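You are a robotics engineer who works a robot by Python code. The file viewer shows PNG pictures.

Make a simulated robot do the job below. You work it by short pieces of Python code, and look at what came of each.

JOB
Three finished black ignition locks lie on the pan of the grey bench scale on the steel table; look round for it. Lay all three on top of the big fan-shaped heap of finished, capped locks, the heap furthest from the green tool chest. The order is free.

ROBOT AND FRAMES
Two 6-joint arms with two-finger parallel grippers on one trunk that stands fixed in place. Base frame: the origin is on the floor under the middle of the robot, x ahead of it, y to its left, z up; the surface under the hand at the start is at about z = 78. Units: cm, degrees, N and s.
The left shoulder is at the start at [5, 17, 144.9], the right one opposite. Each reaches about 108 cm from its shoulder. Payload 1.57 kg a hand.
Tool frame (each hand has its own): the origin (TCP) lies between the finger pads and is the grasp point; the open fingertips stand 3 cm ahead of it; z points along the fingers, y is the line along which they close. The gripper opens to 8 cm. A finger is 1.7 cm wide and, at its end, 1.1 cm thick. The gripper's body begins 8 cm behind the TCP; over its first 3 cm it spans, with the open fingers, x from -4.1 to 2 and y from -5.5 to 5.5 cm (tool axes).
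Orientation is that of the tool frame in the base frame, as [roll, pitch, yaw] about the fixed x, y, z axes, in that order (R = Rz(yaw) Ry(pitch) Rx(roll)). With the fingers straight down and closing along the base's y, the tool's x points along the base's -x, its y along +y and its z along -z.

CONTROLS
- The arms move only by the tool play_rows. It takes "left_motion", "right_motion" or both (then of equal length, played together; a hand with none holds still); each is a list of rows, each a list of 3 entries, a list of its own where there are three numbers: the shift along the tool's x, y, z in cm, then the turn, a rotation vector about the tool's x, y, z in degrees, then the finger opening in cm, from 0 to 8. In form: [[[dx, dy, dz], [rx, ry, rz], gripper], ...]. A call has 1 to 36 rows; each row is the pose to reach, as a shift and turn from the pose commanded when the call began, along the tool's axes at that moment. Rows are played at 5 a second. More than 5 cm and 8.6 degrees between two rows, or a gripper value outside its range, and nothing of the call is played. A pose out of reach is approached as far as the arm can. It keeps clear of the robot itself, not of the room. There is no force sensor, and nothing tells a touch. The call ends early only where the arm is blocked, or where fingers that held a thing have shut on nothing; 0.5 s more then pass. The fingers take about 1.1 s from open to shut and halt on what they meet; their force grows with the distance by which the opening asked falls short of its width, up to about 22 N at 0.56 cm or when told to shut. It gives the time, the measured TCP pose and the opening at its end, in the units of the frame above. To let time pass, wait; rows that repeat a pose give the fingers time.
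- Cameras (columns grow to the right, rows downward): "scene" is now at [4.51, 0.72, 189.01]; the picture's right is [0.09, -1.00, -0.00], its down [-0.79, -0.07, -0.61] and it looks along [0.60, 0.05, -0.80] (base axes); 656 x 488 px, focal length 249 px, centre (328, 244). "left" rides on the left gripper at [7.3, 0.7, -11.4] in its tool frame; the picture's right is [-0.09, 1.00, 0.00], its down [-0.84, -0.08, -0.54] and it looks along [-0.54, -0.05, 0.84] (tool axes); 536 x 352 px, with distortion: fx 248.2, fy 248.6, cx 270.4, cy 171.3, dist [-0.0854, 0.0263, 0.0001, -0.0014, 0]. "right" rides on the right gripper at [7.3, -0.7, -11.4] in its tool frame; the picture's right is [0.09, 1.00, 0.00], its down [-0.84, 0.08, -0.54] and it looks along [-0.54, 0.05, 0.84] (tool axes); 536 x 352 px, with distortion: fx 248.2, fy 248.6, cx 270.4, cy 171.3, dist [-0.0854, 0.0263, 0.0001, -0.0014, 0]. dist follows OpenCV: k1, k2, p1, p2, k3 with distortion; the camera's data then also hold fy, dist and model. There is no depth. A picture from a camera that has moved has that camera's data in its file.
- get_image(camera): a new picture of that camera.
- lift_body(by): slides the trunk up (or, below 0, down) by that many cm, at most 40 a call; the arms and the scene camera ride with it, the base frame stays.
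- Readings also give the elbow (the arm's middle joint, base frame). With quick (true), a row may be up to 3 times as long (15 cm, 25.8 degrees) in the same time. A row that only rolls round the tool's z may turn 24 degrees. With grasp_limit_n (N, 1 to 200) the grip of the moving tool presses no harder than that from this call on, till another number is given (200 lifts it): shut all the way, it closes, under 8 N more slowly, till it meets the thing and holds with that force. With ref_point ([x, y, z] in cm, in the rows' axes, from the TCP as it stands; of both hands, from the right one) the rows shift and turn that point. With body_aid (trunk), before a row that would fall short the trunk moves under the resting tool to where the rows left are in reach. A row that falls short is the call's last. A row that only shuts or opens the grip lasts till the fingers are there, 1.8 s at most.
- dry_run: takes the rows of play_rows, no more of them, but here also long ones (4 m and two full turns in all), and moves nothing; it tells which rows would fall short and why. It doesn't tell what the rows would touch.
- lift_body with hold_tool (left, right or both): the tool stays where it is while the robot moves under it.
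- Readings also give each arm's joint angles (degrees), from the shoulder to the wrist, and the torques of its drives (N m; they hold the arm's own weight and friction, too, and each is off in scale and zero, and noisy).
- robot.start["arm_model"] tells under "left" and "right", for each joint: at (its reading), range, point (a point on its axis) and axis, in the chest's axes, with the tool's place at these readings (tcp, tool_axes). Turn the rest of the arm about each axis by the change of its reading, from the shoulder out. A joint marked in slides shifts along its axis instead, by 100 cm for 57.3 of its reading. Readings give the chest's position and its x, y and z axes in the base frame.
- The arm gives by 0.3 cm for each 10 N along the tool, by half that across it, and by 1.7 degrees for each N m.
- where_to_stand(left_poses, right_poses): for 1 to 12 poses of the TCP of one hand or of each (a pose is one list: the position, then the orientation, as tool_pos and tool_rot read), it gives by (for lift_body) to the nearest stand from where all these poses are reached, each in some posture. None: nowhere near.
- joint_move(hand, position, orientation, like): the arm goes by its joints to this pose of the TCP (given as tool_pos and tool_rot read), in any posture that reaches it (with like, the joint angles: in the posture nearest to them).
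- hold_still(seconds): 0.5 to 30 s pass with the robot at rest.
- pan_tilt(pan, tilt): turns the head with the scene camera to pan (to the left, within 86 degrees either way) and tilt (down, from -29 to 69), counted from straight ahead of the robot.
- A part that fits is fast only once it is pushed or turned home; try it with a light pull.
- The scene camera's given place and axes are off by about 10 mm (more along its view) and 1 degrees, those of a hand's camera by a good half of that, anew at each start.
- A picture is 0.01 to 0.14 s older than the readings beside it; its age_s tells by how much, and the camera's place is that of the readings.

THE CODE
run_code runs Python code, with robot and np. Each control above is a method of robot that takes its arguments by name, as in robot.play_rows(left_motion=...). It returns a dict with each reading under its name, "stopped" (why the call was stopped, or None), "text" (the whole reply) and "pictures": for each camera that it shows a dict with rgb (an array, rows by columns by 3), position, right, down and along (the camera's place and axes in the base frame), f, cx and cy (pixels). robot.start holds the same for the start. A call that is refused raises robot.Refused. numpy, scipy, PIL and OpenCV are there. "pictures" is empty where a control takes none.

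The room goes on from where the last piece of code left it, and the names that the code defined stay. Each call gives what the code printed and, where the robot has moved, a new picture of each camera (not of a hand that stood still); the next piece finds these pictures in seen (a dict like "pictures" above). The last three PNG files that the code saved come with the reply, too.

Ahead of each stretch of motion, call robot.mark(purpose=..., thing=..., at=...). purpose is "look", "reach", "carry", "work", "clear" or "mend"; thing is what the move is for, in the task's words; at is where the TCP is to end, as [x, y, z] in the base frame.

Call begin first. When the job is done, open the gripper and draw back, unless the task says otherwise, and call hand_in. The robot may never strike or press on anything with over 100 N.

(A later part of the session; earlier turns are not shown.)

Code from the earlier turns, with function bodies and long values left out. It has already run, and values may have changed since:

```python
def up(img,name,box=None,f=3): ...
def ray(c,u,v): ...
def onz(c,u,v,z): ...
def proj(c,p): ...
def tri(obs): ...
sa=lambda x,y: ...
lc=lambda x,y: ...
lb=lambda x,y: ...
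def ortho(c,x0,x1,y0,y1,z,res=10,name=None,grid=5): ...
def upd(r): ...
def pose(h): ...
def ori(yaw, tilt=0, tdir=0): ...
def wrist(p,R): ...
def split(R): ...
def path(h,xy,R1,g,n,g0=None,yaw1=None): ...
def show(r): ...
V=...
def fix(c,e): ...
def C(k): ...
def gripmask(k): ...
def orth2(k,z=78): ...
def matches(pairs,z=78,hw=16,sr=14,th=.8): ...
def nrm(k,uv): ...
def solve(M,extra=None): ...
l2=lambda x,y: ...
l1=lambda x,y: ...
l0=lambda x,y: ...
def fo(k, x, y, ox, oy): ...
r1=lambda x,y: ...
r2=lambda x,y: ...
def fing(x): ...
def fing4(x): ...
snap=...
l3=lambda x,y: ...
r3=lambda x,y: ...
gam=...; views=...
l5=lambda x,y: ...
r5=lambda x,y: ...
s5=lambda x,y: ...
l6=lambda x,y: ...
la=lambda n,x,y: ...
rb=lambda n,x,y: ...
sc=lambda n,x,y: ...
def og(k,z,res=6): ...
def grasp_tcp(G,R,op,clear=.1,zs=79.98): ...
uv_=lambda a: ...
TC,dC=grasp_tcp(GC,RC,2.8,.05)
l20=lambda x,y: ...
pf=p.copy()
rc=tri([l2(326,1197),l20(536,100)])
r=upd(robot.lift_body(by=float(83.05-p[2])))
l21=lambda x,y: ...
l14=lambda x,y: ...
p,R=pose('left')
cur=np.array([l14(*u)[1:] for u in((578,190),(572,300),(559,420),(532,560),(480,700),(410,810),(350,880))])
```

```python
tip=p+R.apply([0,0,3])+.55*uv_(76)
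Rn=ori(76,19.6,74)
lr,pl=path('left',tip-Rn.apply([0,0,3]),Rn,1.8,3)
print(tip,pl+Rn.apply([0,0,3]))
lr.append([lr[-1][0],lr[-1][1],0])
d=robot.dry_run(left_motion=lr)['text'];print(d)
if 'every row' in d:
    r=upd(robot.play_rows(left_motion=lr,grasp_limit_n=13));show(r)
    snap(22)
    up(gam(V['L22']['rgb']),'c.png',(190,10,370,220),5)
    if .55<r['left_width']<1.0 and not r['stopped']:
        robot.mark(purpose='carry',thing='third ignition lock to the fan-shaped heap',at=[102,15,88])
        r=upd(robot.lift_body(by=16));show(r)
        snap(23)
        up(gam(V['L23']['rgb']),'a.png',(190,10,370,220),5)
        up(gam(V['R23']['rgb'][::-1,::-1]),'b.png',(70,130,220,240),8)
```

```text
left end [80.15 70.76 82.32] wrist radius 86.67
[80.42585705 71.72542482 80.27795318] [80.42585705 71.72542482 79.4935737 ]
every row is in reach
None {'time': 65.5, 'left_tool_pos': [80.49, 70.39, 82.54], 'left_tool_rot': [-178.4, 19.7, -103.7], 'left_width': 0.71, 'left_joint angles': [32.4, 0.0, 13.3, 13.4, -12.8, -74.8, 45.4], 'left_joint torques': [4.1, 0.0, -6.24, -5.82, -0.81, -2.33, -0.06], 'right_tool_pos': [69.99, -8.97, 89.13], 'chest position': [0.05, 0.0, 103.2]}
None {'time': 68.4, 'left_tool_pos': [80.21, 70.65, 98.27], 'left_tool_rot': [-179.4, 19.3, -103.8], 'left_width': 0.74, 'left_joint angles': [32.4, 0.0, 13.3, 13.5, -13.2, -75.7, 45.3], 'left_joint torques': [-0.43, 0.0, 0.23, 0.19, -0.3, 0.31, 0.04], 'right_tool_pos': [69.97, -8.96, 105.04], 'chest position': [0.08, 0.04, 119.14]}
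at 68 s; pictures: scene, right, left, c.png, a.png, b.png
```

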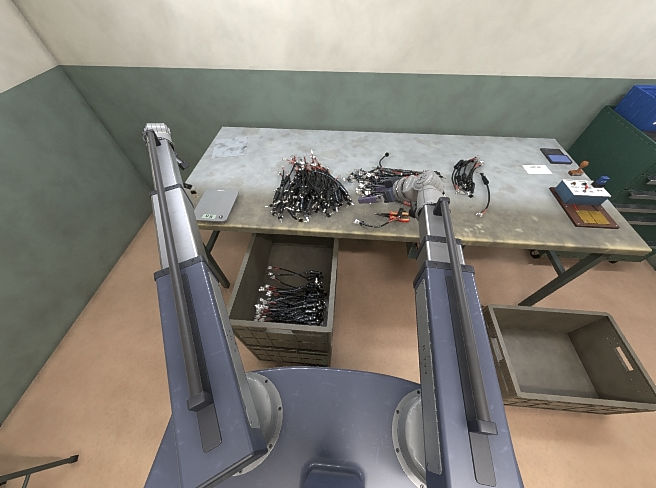

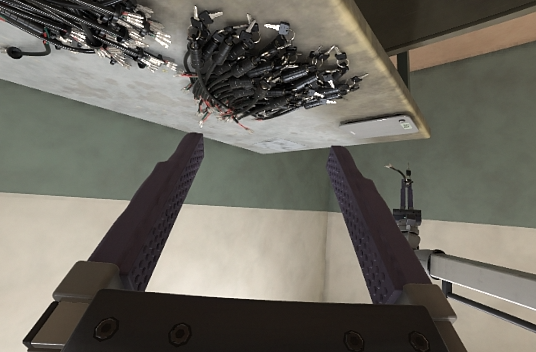

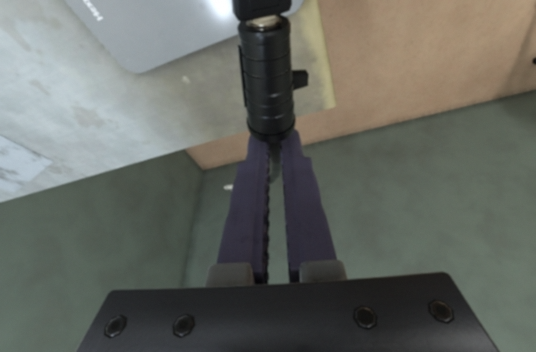

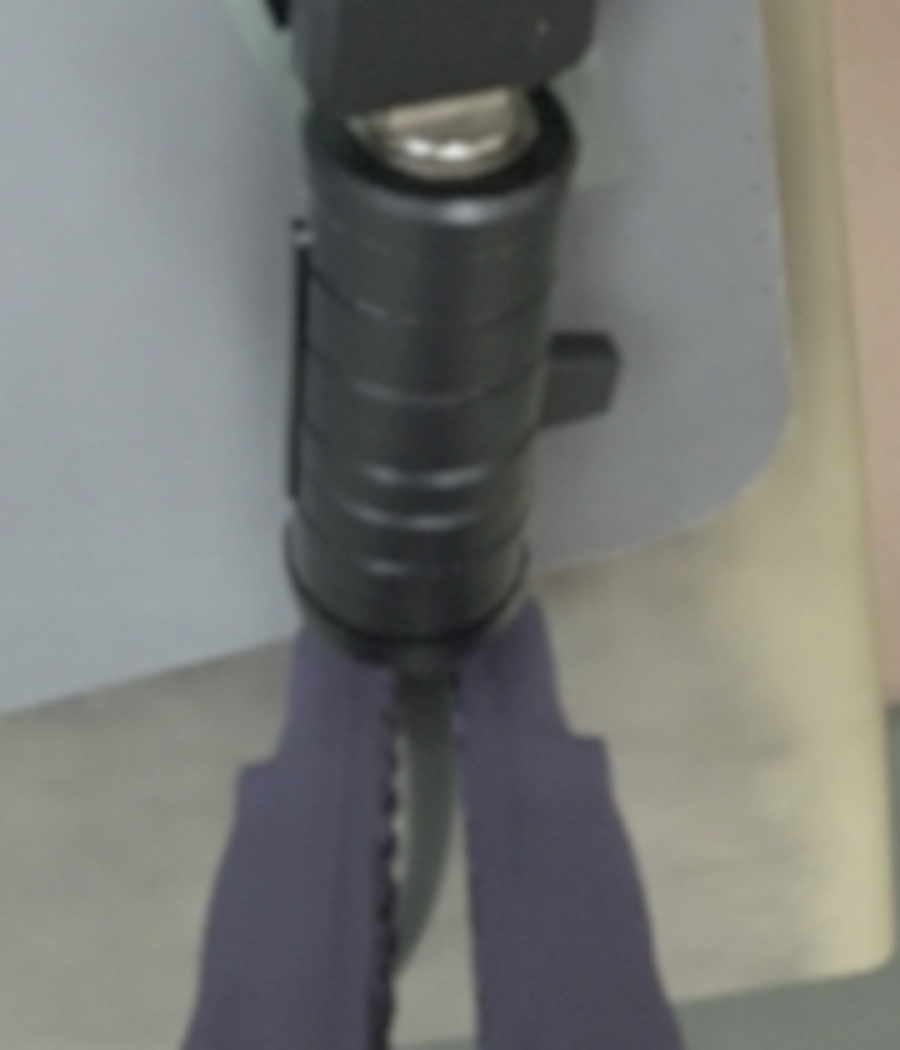

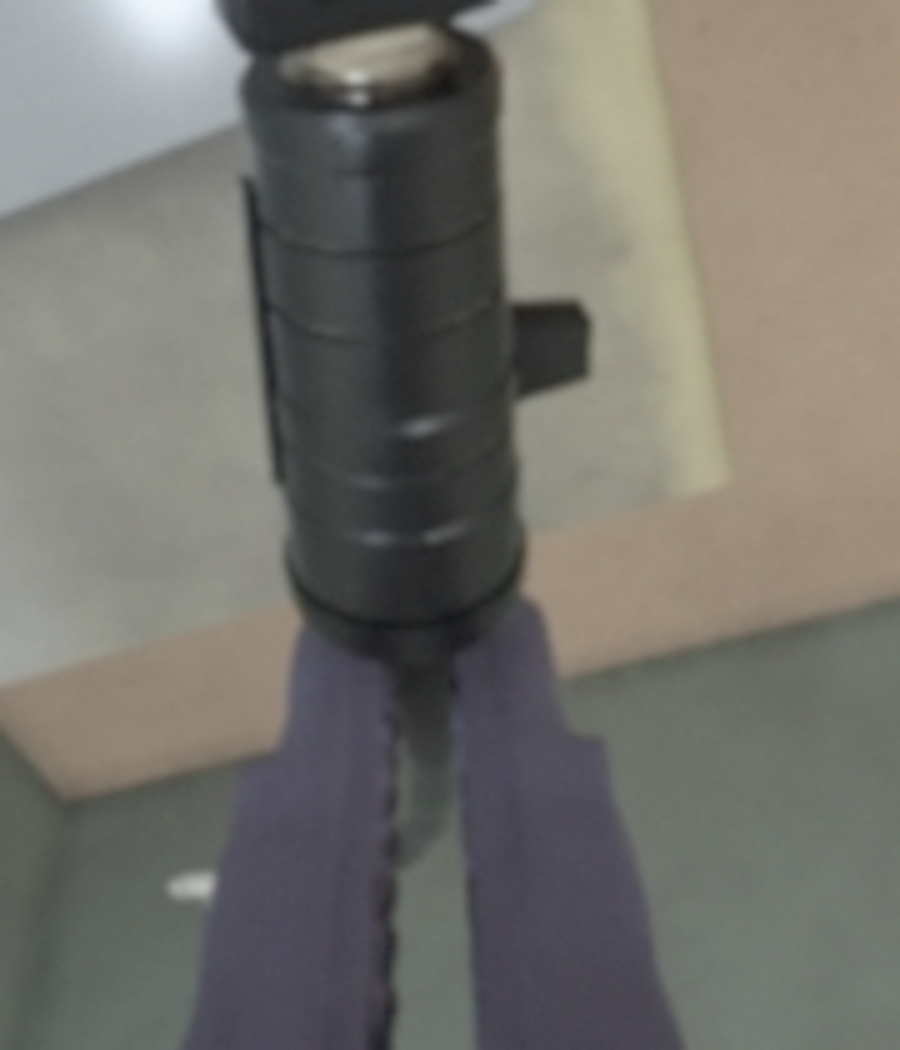

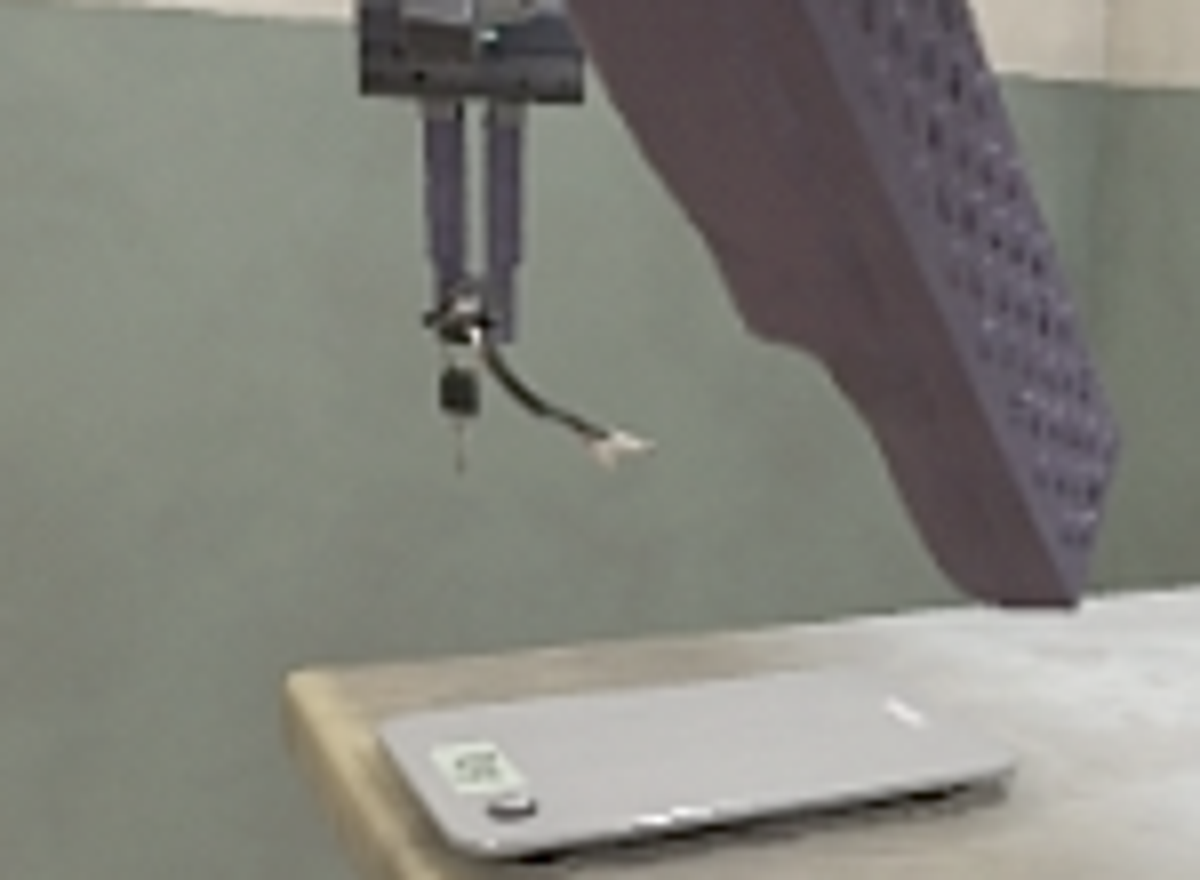

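```python
RP=ori(24,32,14)
lr,pl=path('left',(103.0,14.4),RP,0,26)
d=robot.dry_run(left_motion=lr)['text'];print(d)
if 'every row' in d:
    robot.mark(purpose='carry',thing='third ignition lock to the fan-shaped heap',at=[103,14.4,87.5])
    r=upd(robot.play_rows(left_motion=lr));show(r)
    snap(24);views(24)
```

```text
left end [103.    14.4  100.38] wrist radius 86.78
every row is in reach
None {'time': 74.8, 'left_tool_pos': [103.17, 14.48, 100.34], 'left_tool_rot': [-173.7, 31.3, -154.1], 'left_width': 0.74, 'left_joint angles': [-3.5, 0.0, 13.4, 13.5, -10.6, -59.7, 30.6], 'left_joint torques': [0.29, -0.03, -0.21, -0.22, -0.11, 0.52, -0.01], 'right_tool_pos': [69.9, -9.04, 105.13], 'chest position': [0.03, -0.01, 119.16]}
at 75 s; pictures: scene, left, a.png, b.png, c.png
```

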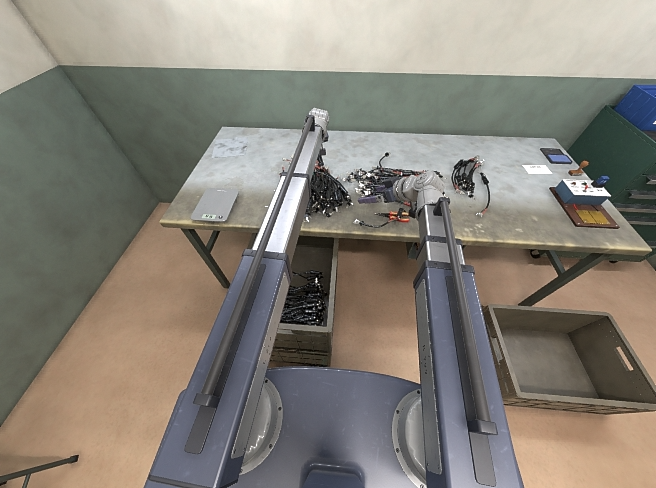

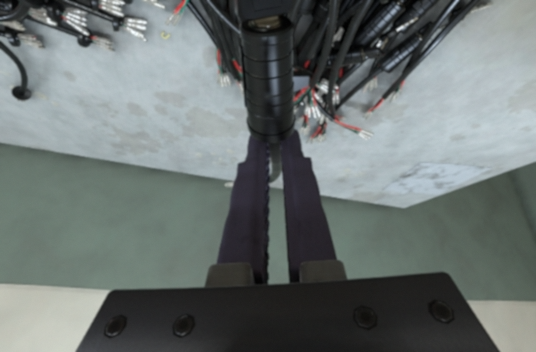

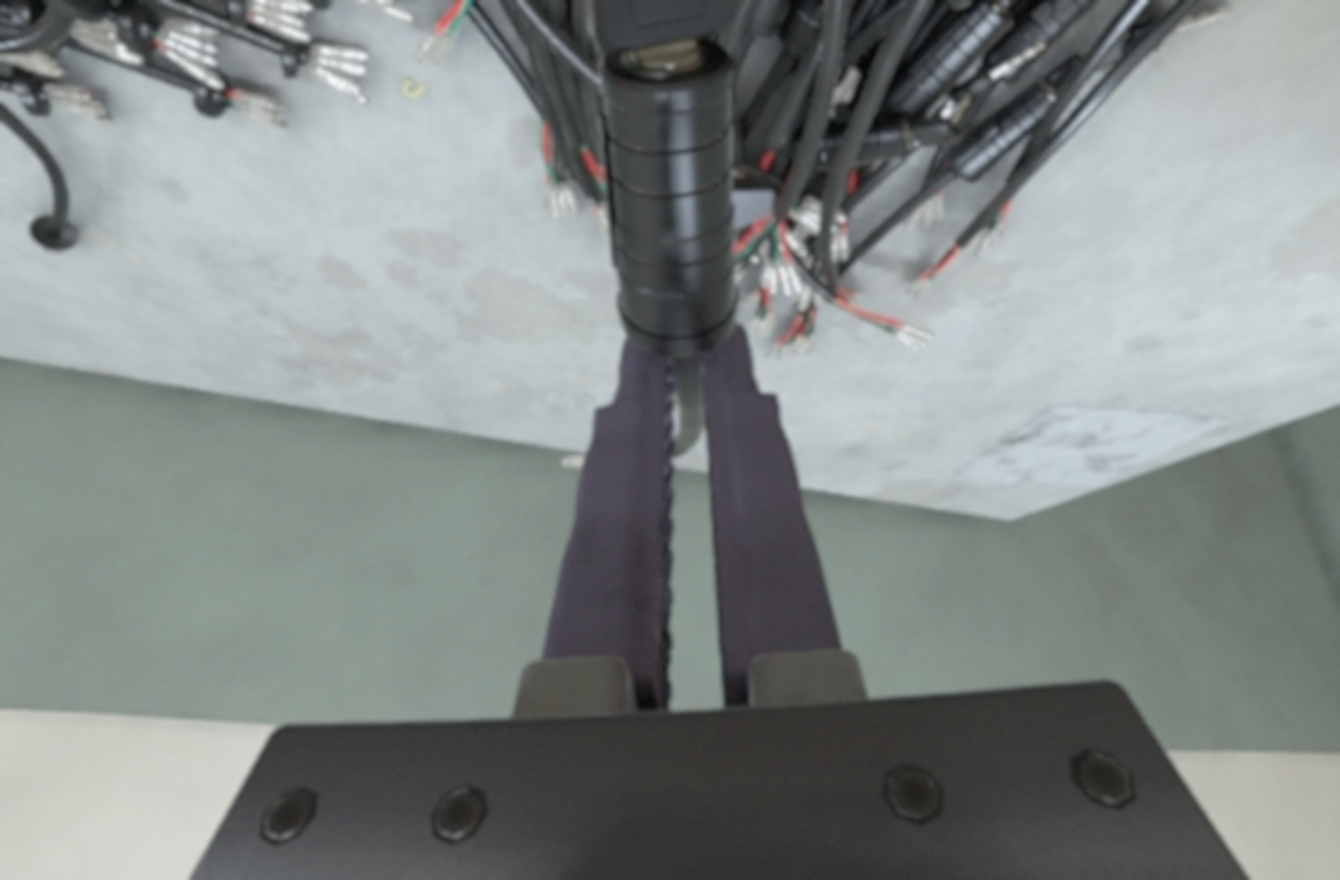

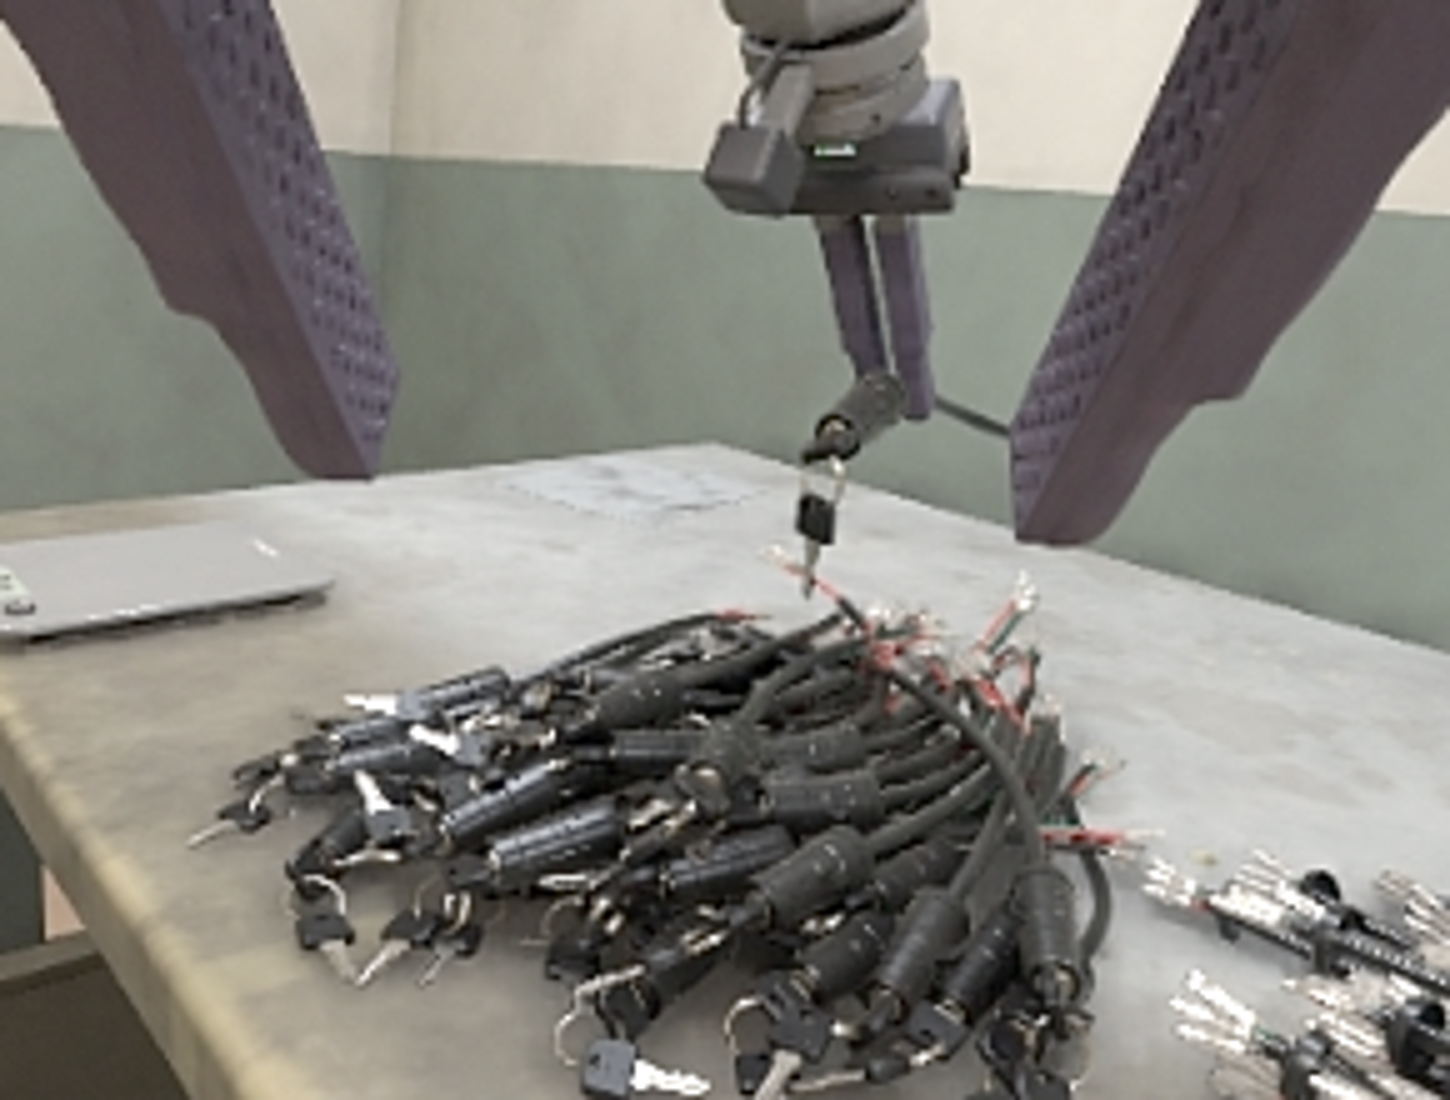

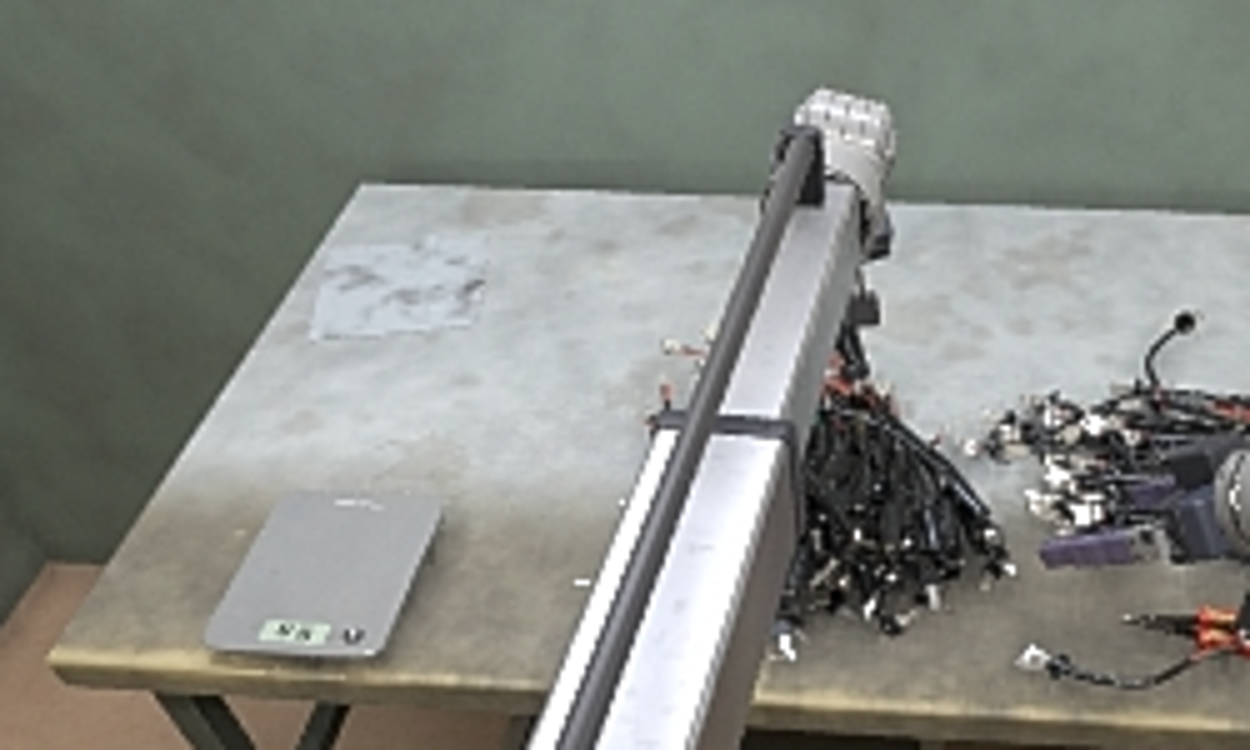

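```python
p,R=pose('left')
def bywidth(c,u0,u1,v,dia):
    o,a=ray(c,u0,v); _,b=ray(c,u1,v); m=(a+b)/np.linalg.norm(a+b); return o+m*dia/np.linalg.norm(a-b)
print(tri([la(24,666,52),rb(24,834,437)]),bywidth(C('L24'),600/2.5,735/2.5,60/2.5,2.0),bywidth(C('L24'),618/2.5,738/2.5,300/2.5,2.4))
r=upd(robot.lift_body(by=-13.1));show(r)
snap(25);views(25)
```

```text
(array([97.17, 11.98, 97.88]), [0.07, 0.07]) [97.41980898 12.14580774 97.57523019] [101.49099108  13.67733665  98.74652874]
None {'time': 77.0, 'left_tool_pos': [102.99, 14.36, 87.32], 'left_tool_rot': [-173.8, 31.4, -154.0], 'left_width': 0.74, 'left_joint angles': [-3.6, 0.0, 13.3, 13.5, -10.7, -59.7, 30.7], 'left_joint torques': [0.21, -0.04, 0.28, 0.17, -0.16, 0.49, -0.02], 'right_tool_pos': [70.02, -8.97, 91.94], 'chest position': [0.07, -0.05, 106.12]}
at 77 s; pictures: scene, right, left, a.png, b.png, c.png
```

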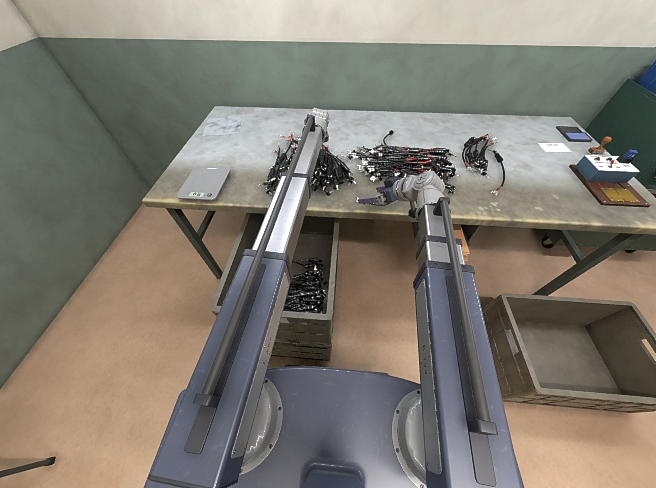

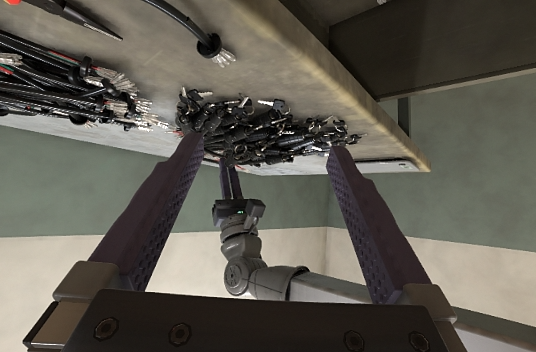

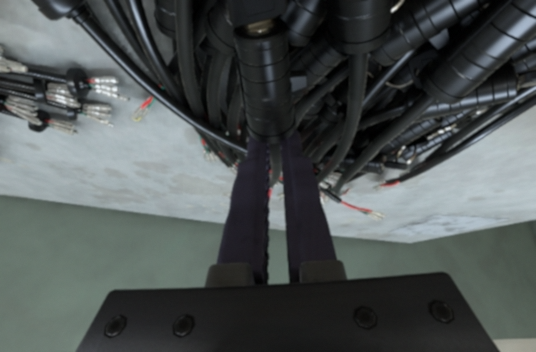

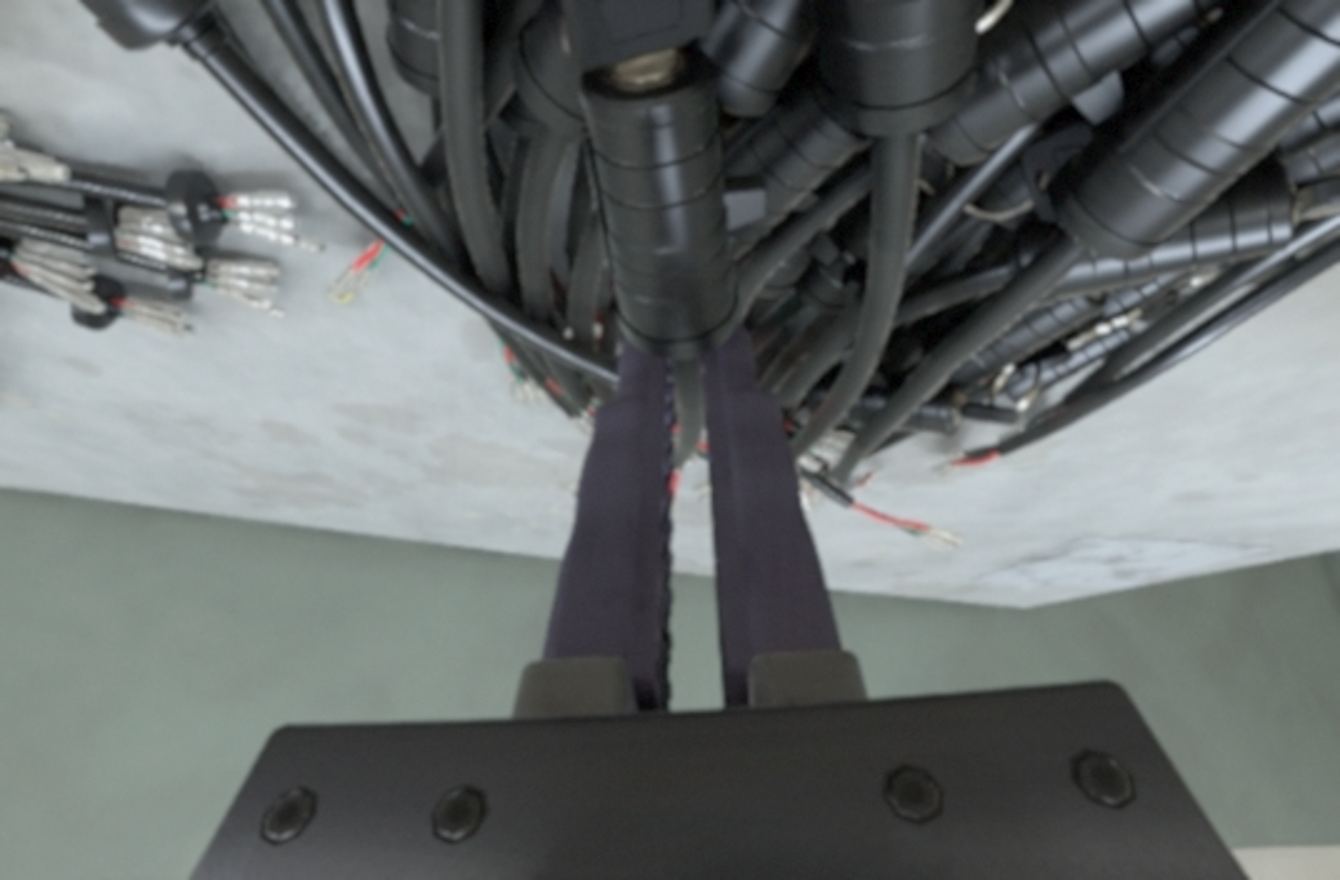

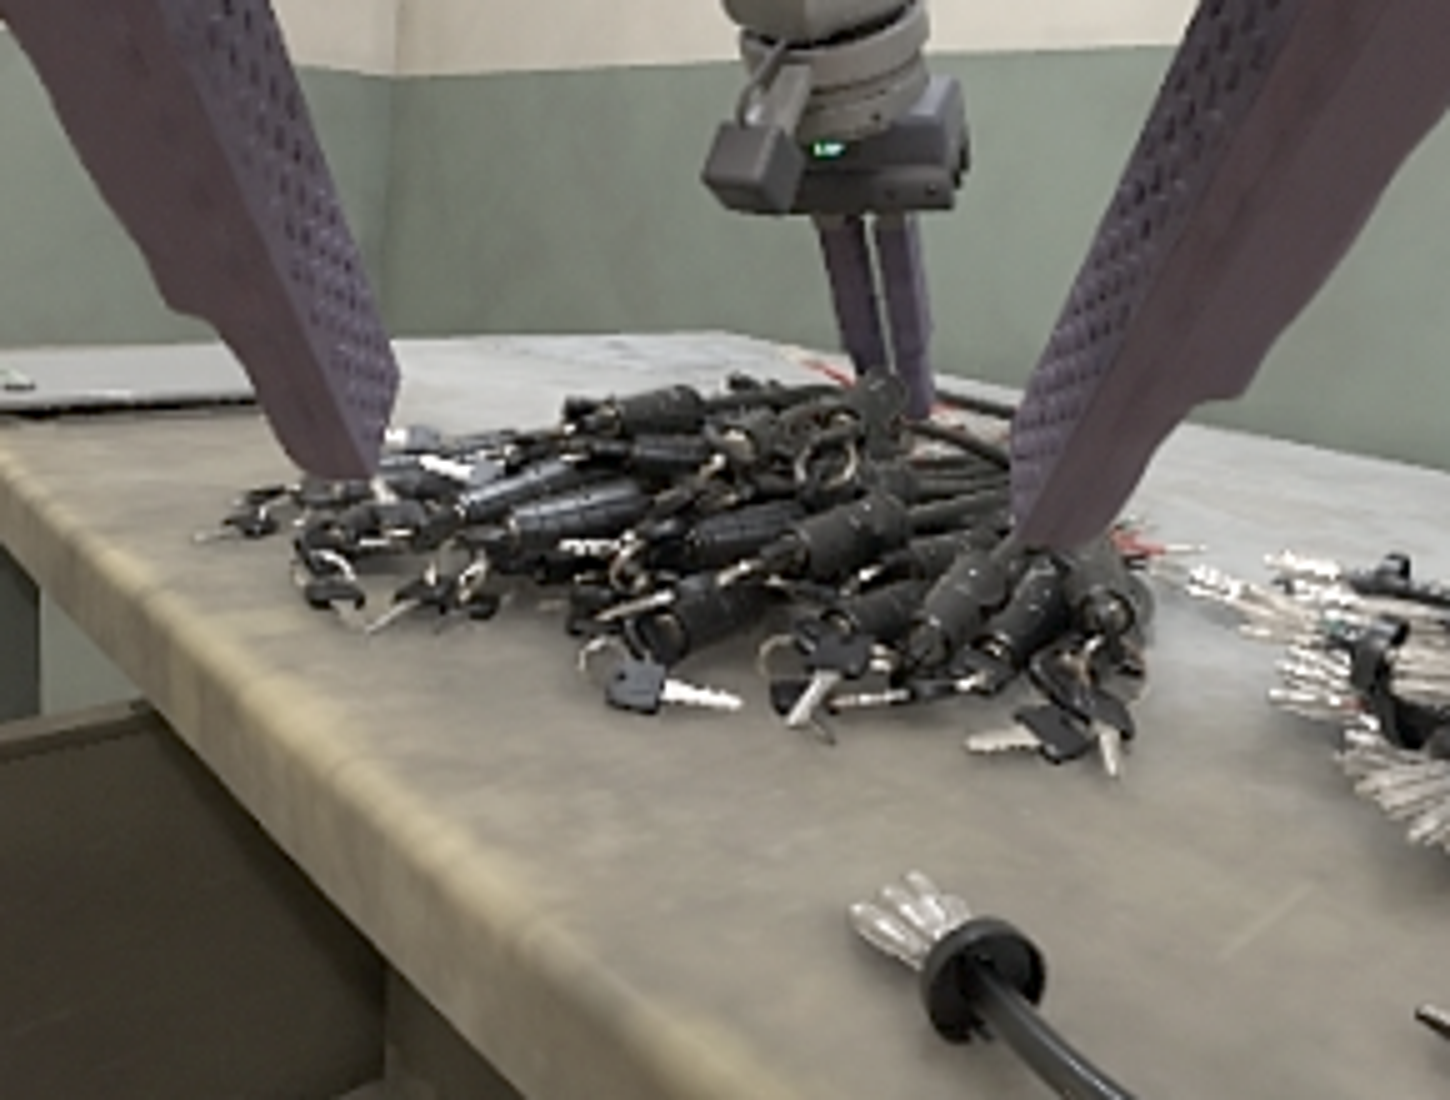

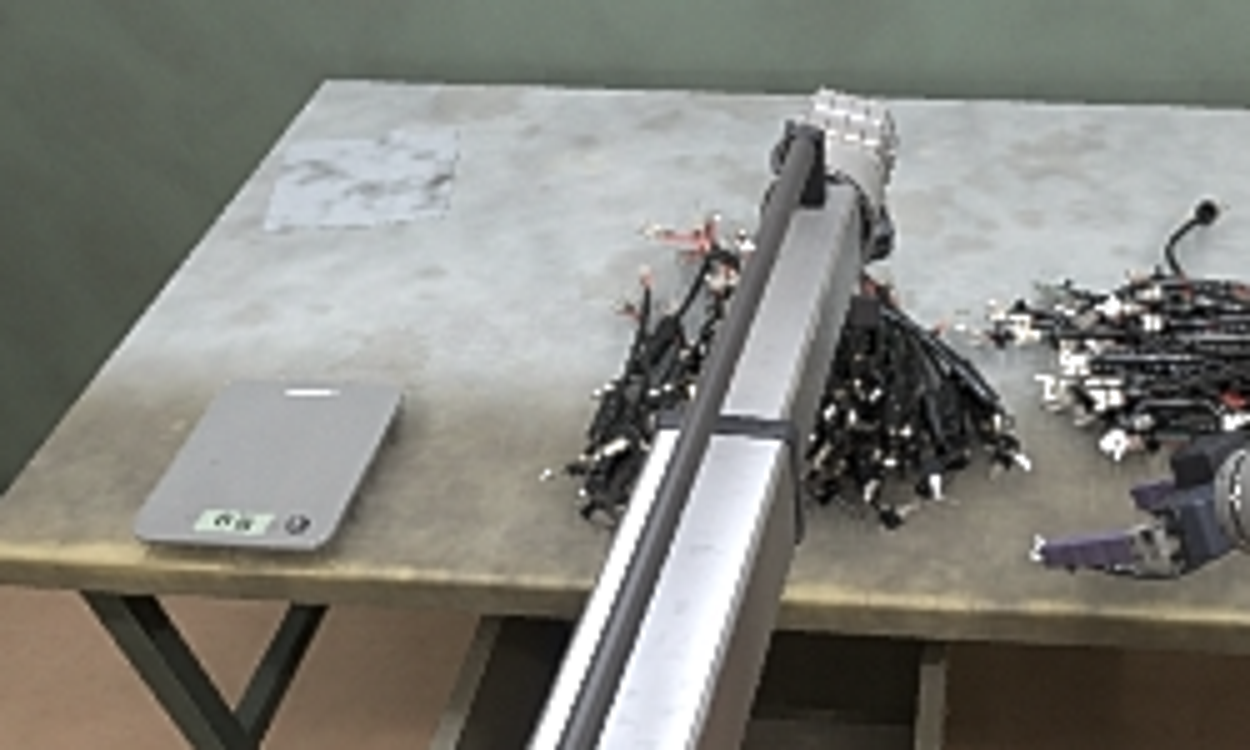

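```python
robot.mark(purpose='clear',thing='third ignition lock on the heap',at=[84,15,101])
r=upd(robot.play_rows(left_motion=[[[0,0,0],[0,0,0],2.4]]));show(r)
r=upd(robot.lift_body(by=17));show(r)
snap(26)
lr,pl=path('left',(84,15),ori(10,0,0),8,10,2.4)
r=upd(robot.play_rows(left_motion=lr));show(r)
snap(27);views(27)
```

```text
None {'time': 78.4, 'left_tool_pos': [102.98, 14.3, 87.36], 'left_tool_rot': [-173.7, 31.3, -154.1], 'left_width': 2.38, 'left_joint angles': [-3.6, 0.0, 13.4, 13.5, -10.6, -59.8, 30.6], 'left_joint torques': [0.06, -0.04, -0.16, -0.16, -0.13, 0.45, 0.01], 'right_tool_pos': [70.01, -8.96, 91.94], 'chest position': [0.06, -0.05, 106.11]}
None {'time': 81.0, 'left_tool_pos': [103.05, 14.35, 104.32], 'left_tool_rot': [-173.7, 31.3, -154.1], 'left_width': 2.38, 'left_joint angles': [-3.6, 0.0, 13.3, 13.5, -10.7, -59.7, 30.7], 'left_joint torques': [-0.08, 0.01, -0.33, -0.34, -0.18, 0.54, 0.04], 'right_tool_pos': [70.08, -9.06, 108.93], 'chest position': [0.14, 0.02, 123.05]}
left end [ 84.  15. 101.] wrist radius 78.95
None {'time': 84.1, 'left_tool_pos': [83.93, 15.17, 100.92], 'left_tool_rot': [179.8, 0.3, -170.0], 'left_width': 7.85, 'left_joint angles': [-1.4, 0.0, 11.1, 11.2, -0.1, -89.7, 11.4], 'left_joint torques': [-0.33, -0.01, 0.25, 0.28, 0.0, 0.02, 0.01], 'right_tool_pos': [70.05, -9.05, 108.96], 'chest position': [0.11, 0.02, 123.05]}
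at 84 s; pictures: scene, right, left, a.png, b.png, c.png
```

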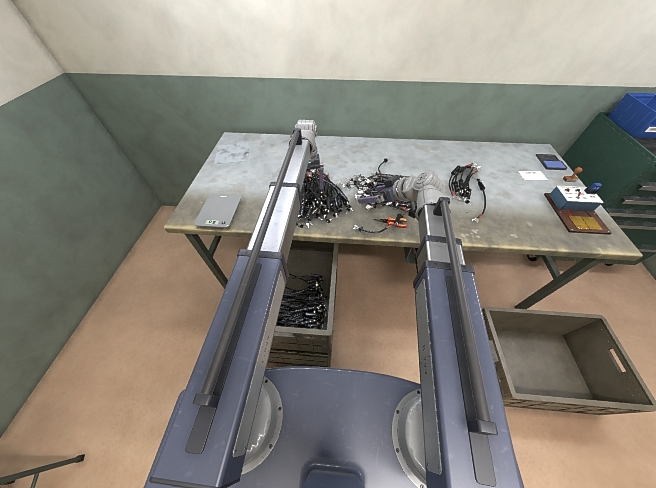

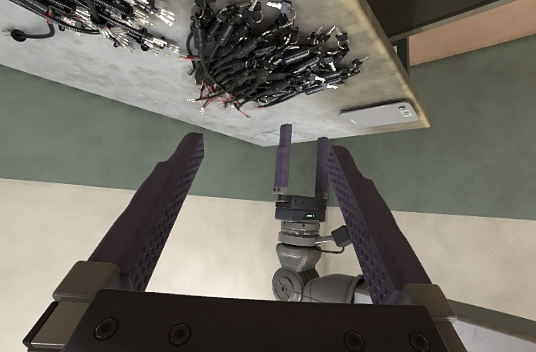

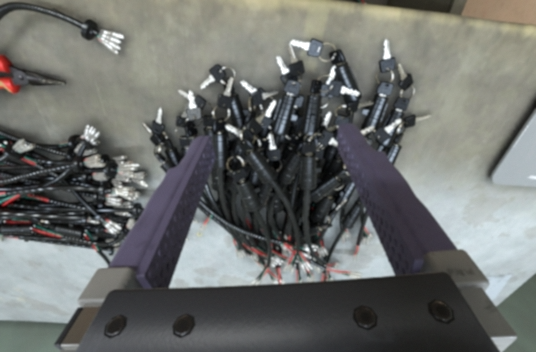

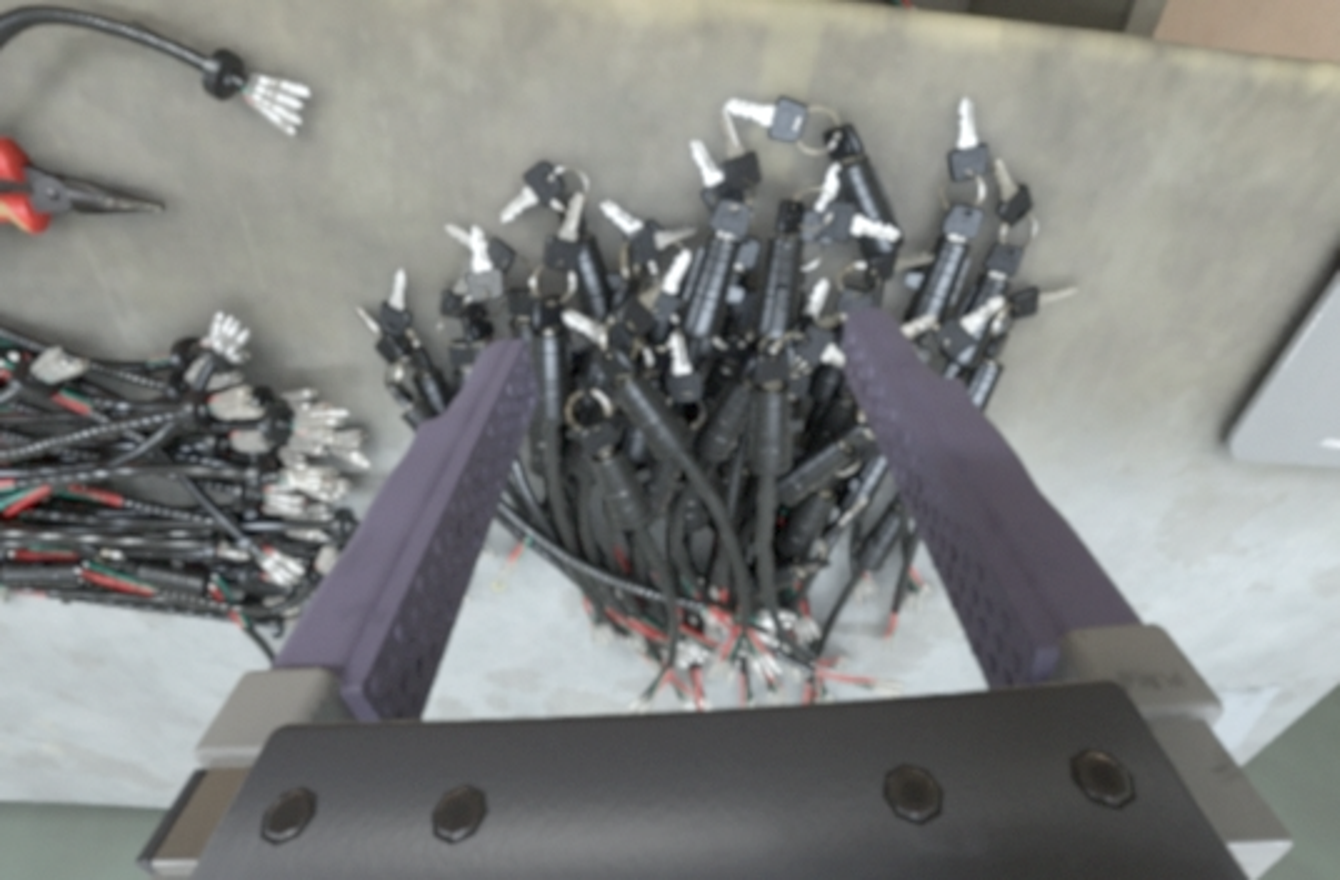

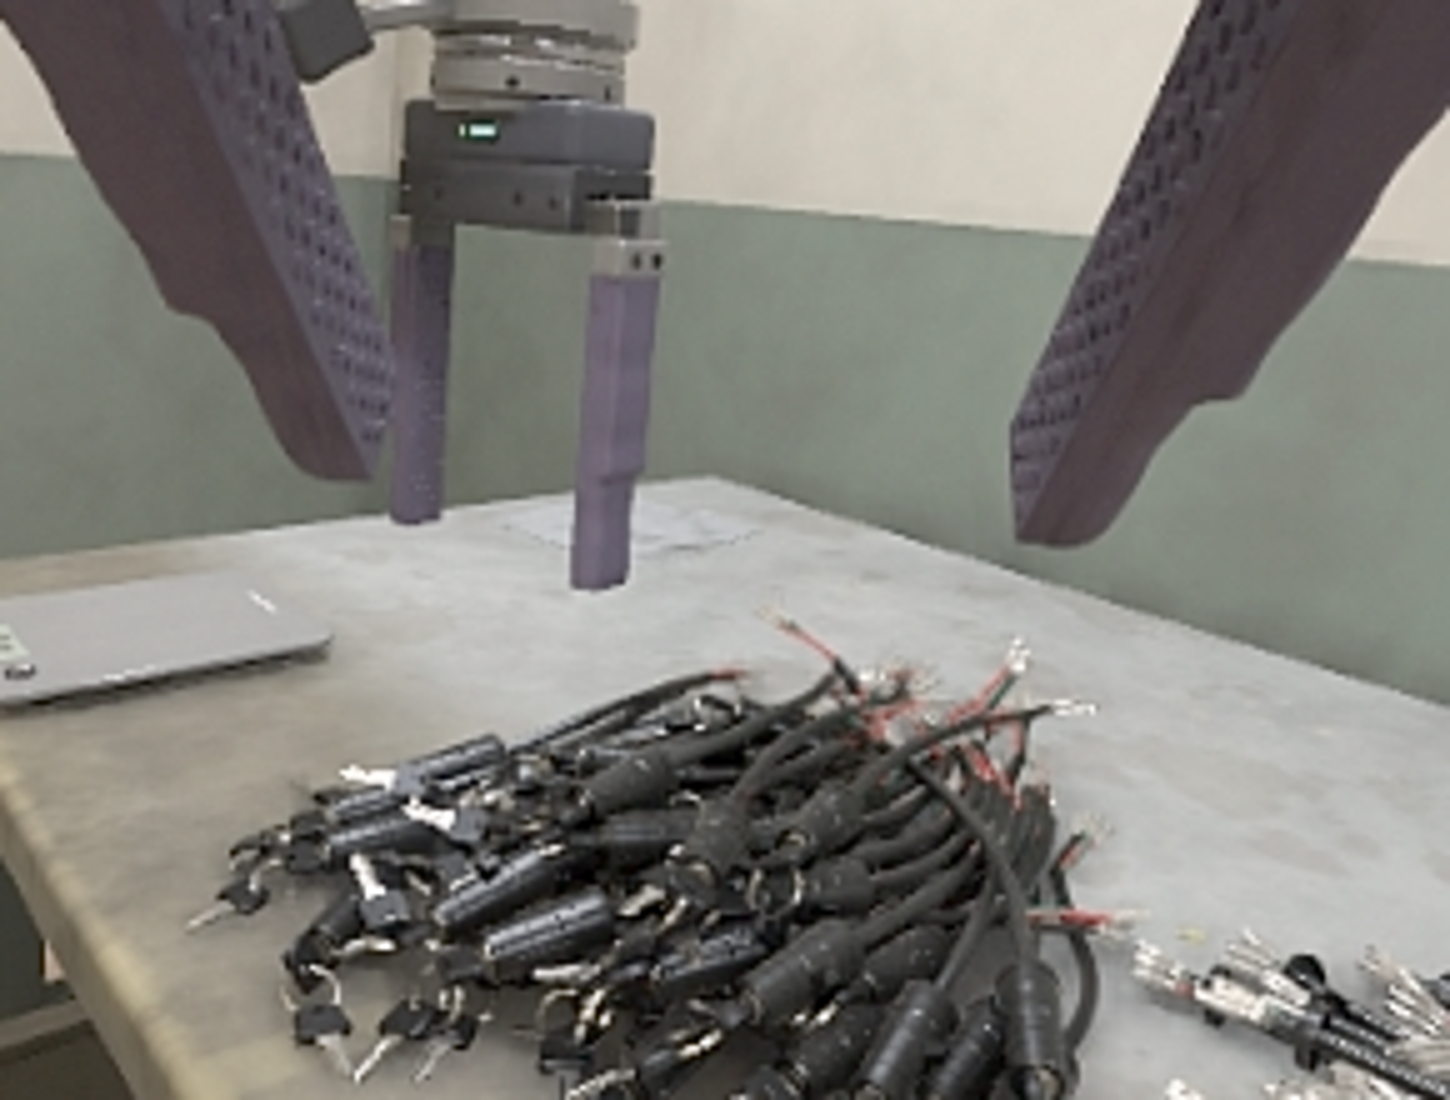

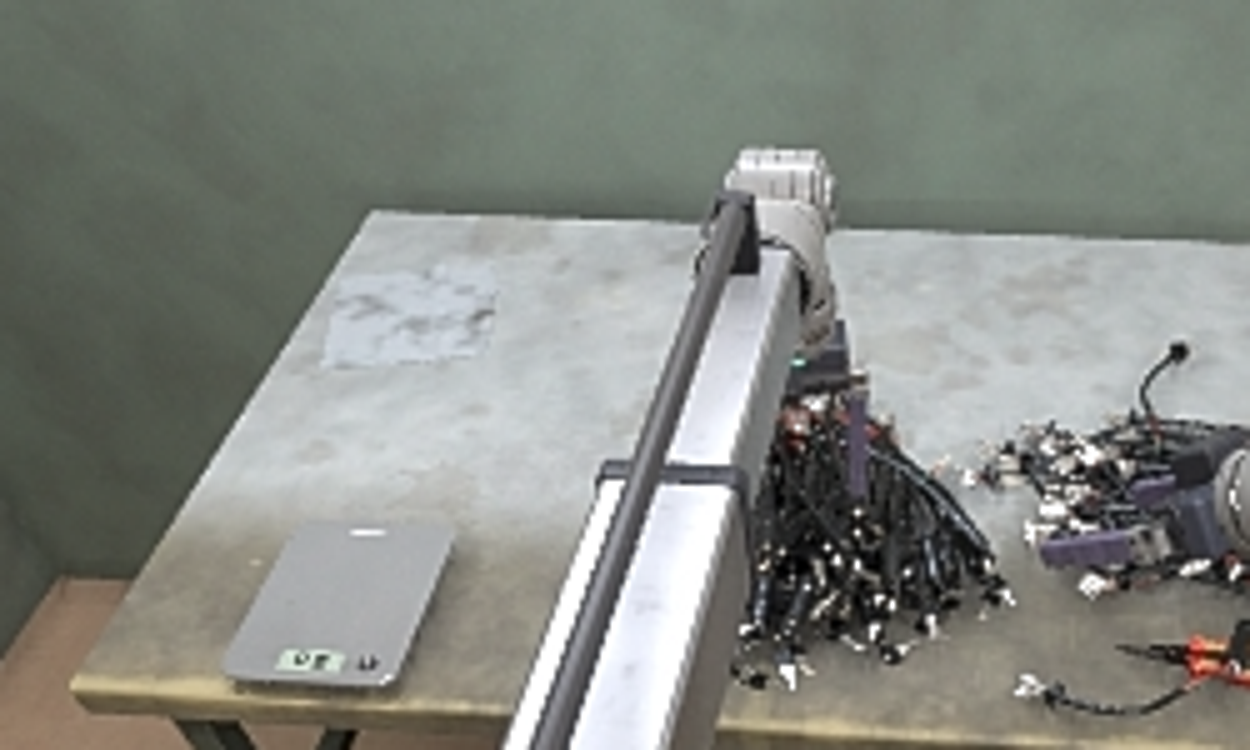

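```python
for n,a,b in(('A',(652,420),(718,838)),('B',(770,432),(628,782)),('C',(620,492),(825,815))):
    print(n,tri([la(27,*a),rb(27,*b)]))
print('button',onz(*sc(27,367,663),80),'logo',onz(*sc(27,367,533),80))
up(gam(V['L27']['rgb']),'a.png',(195,100,375,290),6)
a,b=[gam(V[k]['rgb'][::-1,::-1][225:345,160:370]) for k in('R26','R27')]
up(np.vstack([a,b]),'b.png',None,5)
```

```text
A (array([94.66, 14.15, 84.66]), [0.18, 0.18])
B (array([95.14, 20.55, 84.28]), [0.18, 0.18])
C (array([99.46, 12.61, 84.93]), [0.18, 0.18])
button [78.39937312 56.49837729 80.        ] logo [95.88227989 62.47559879 80.        ]
at 84 s; pictures: a.png, b.png
```

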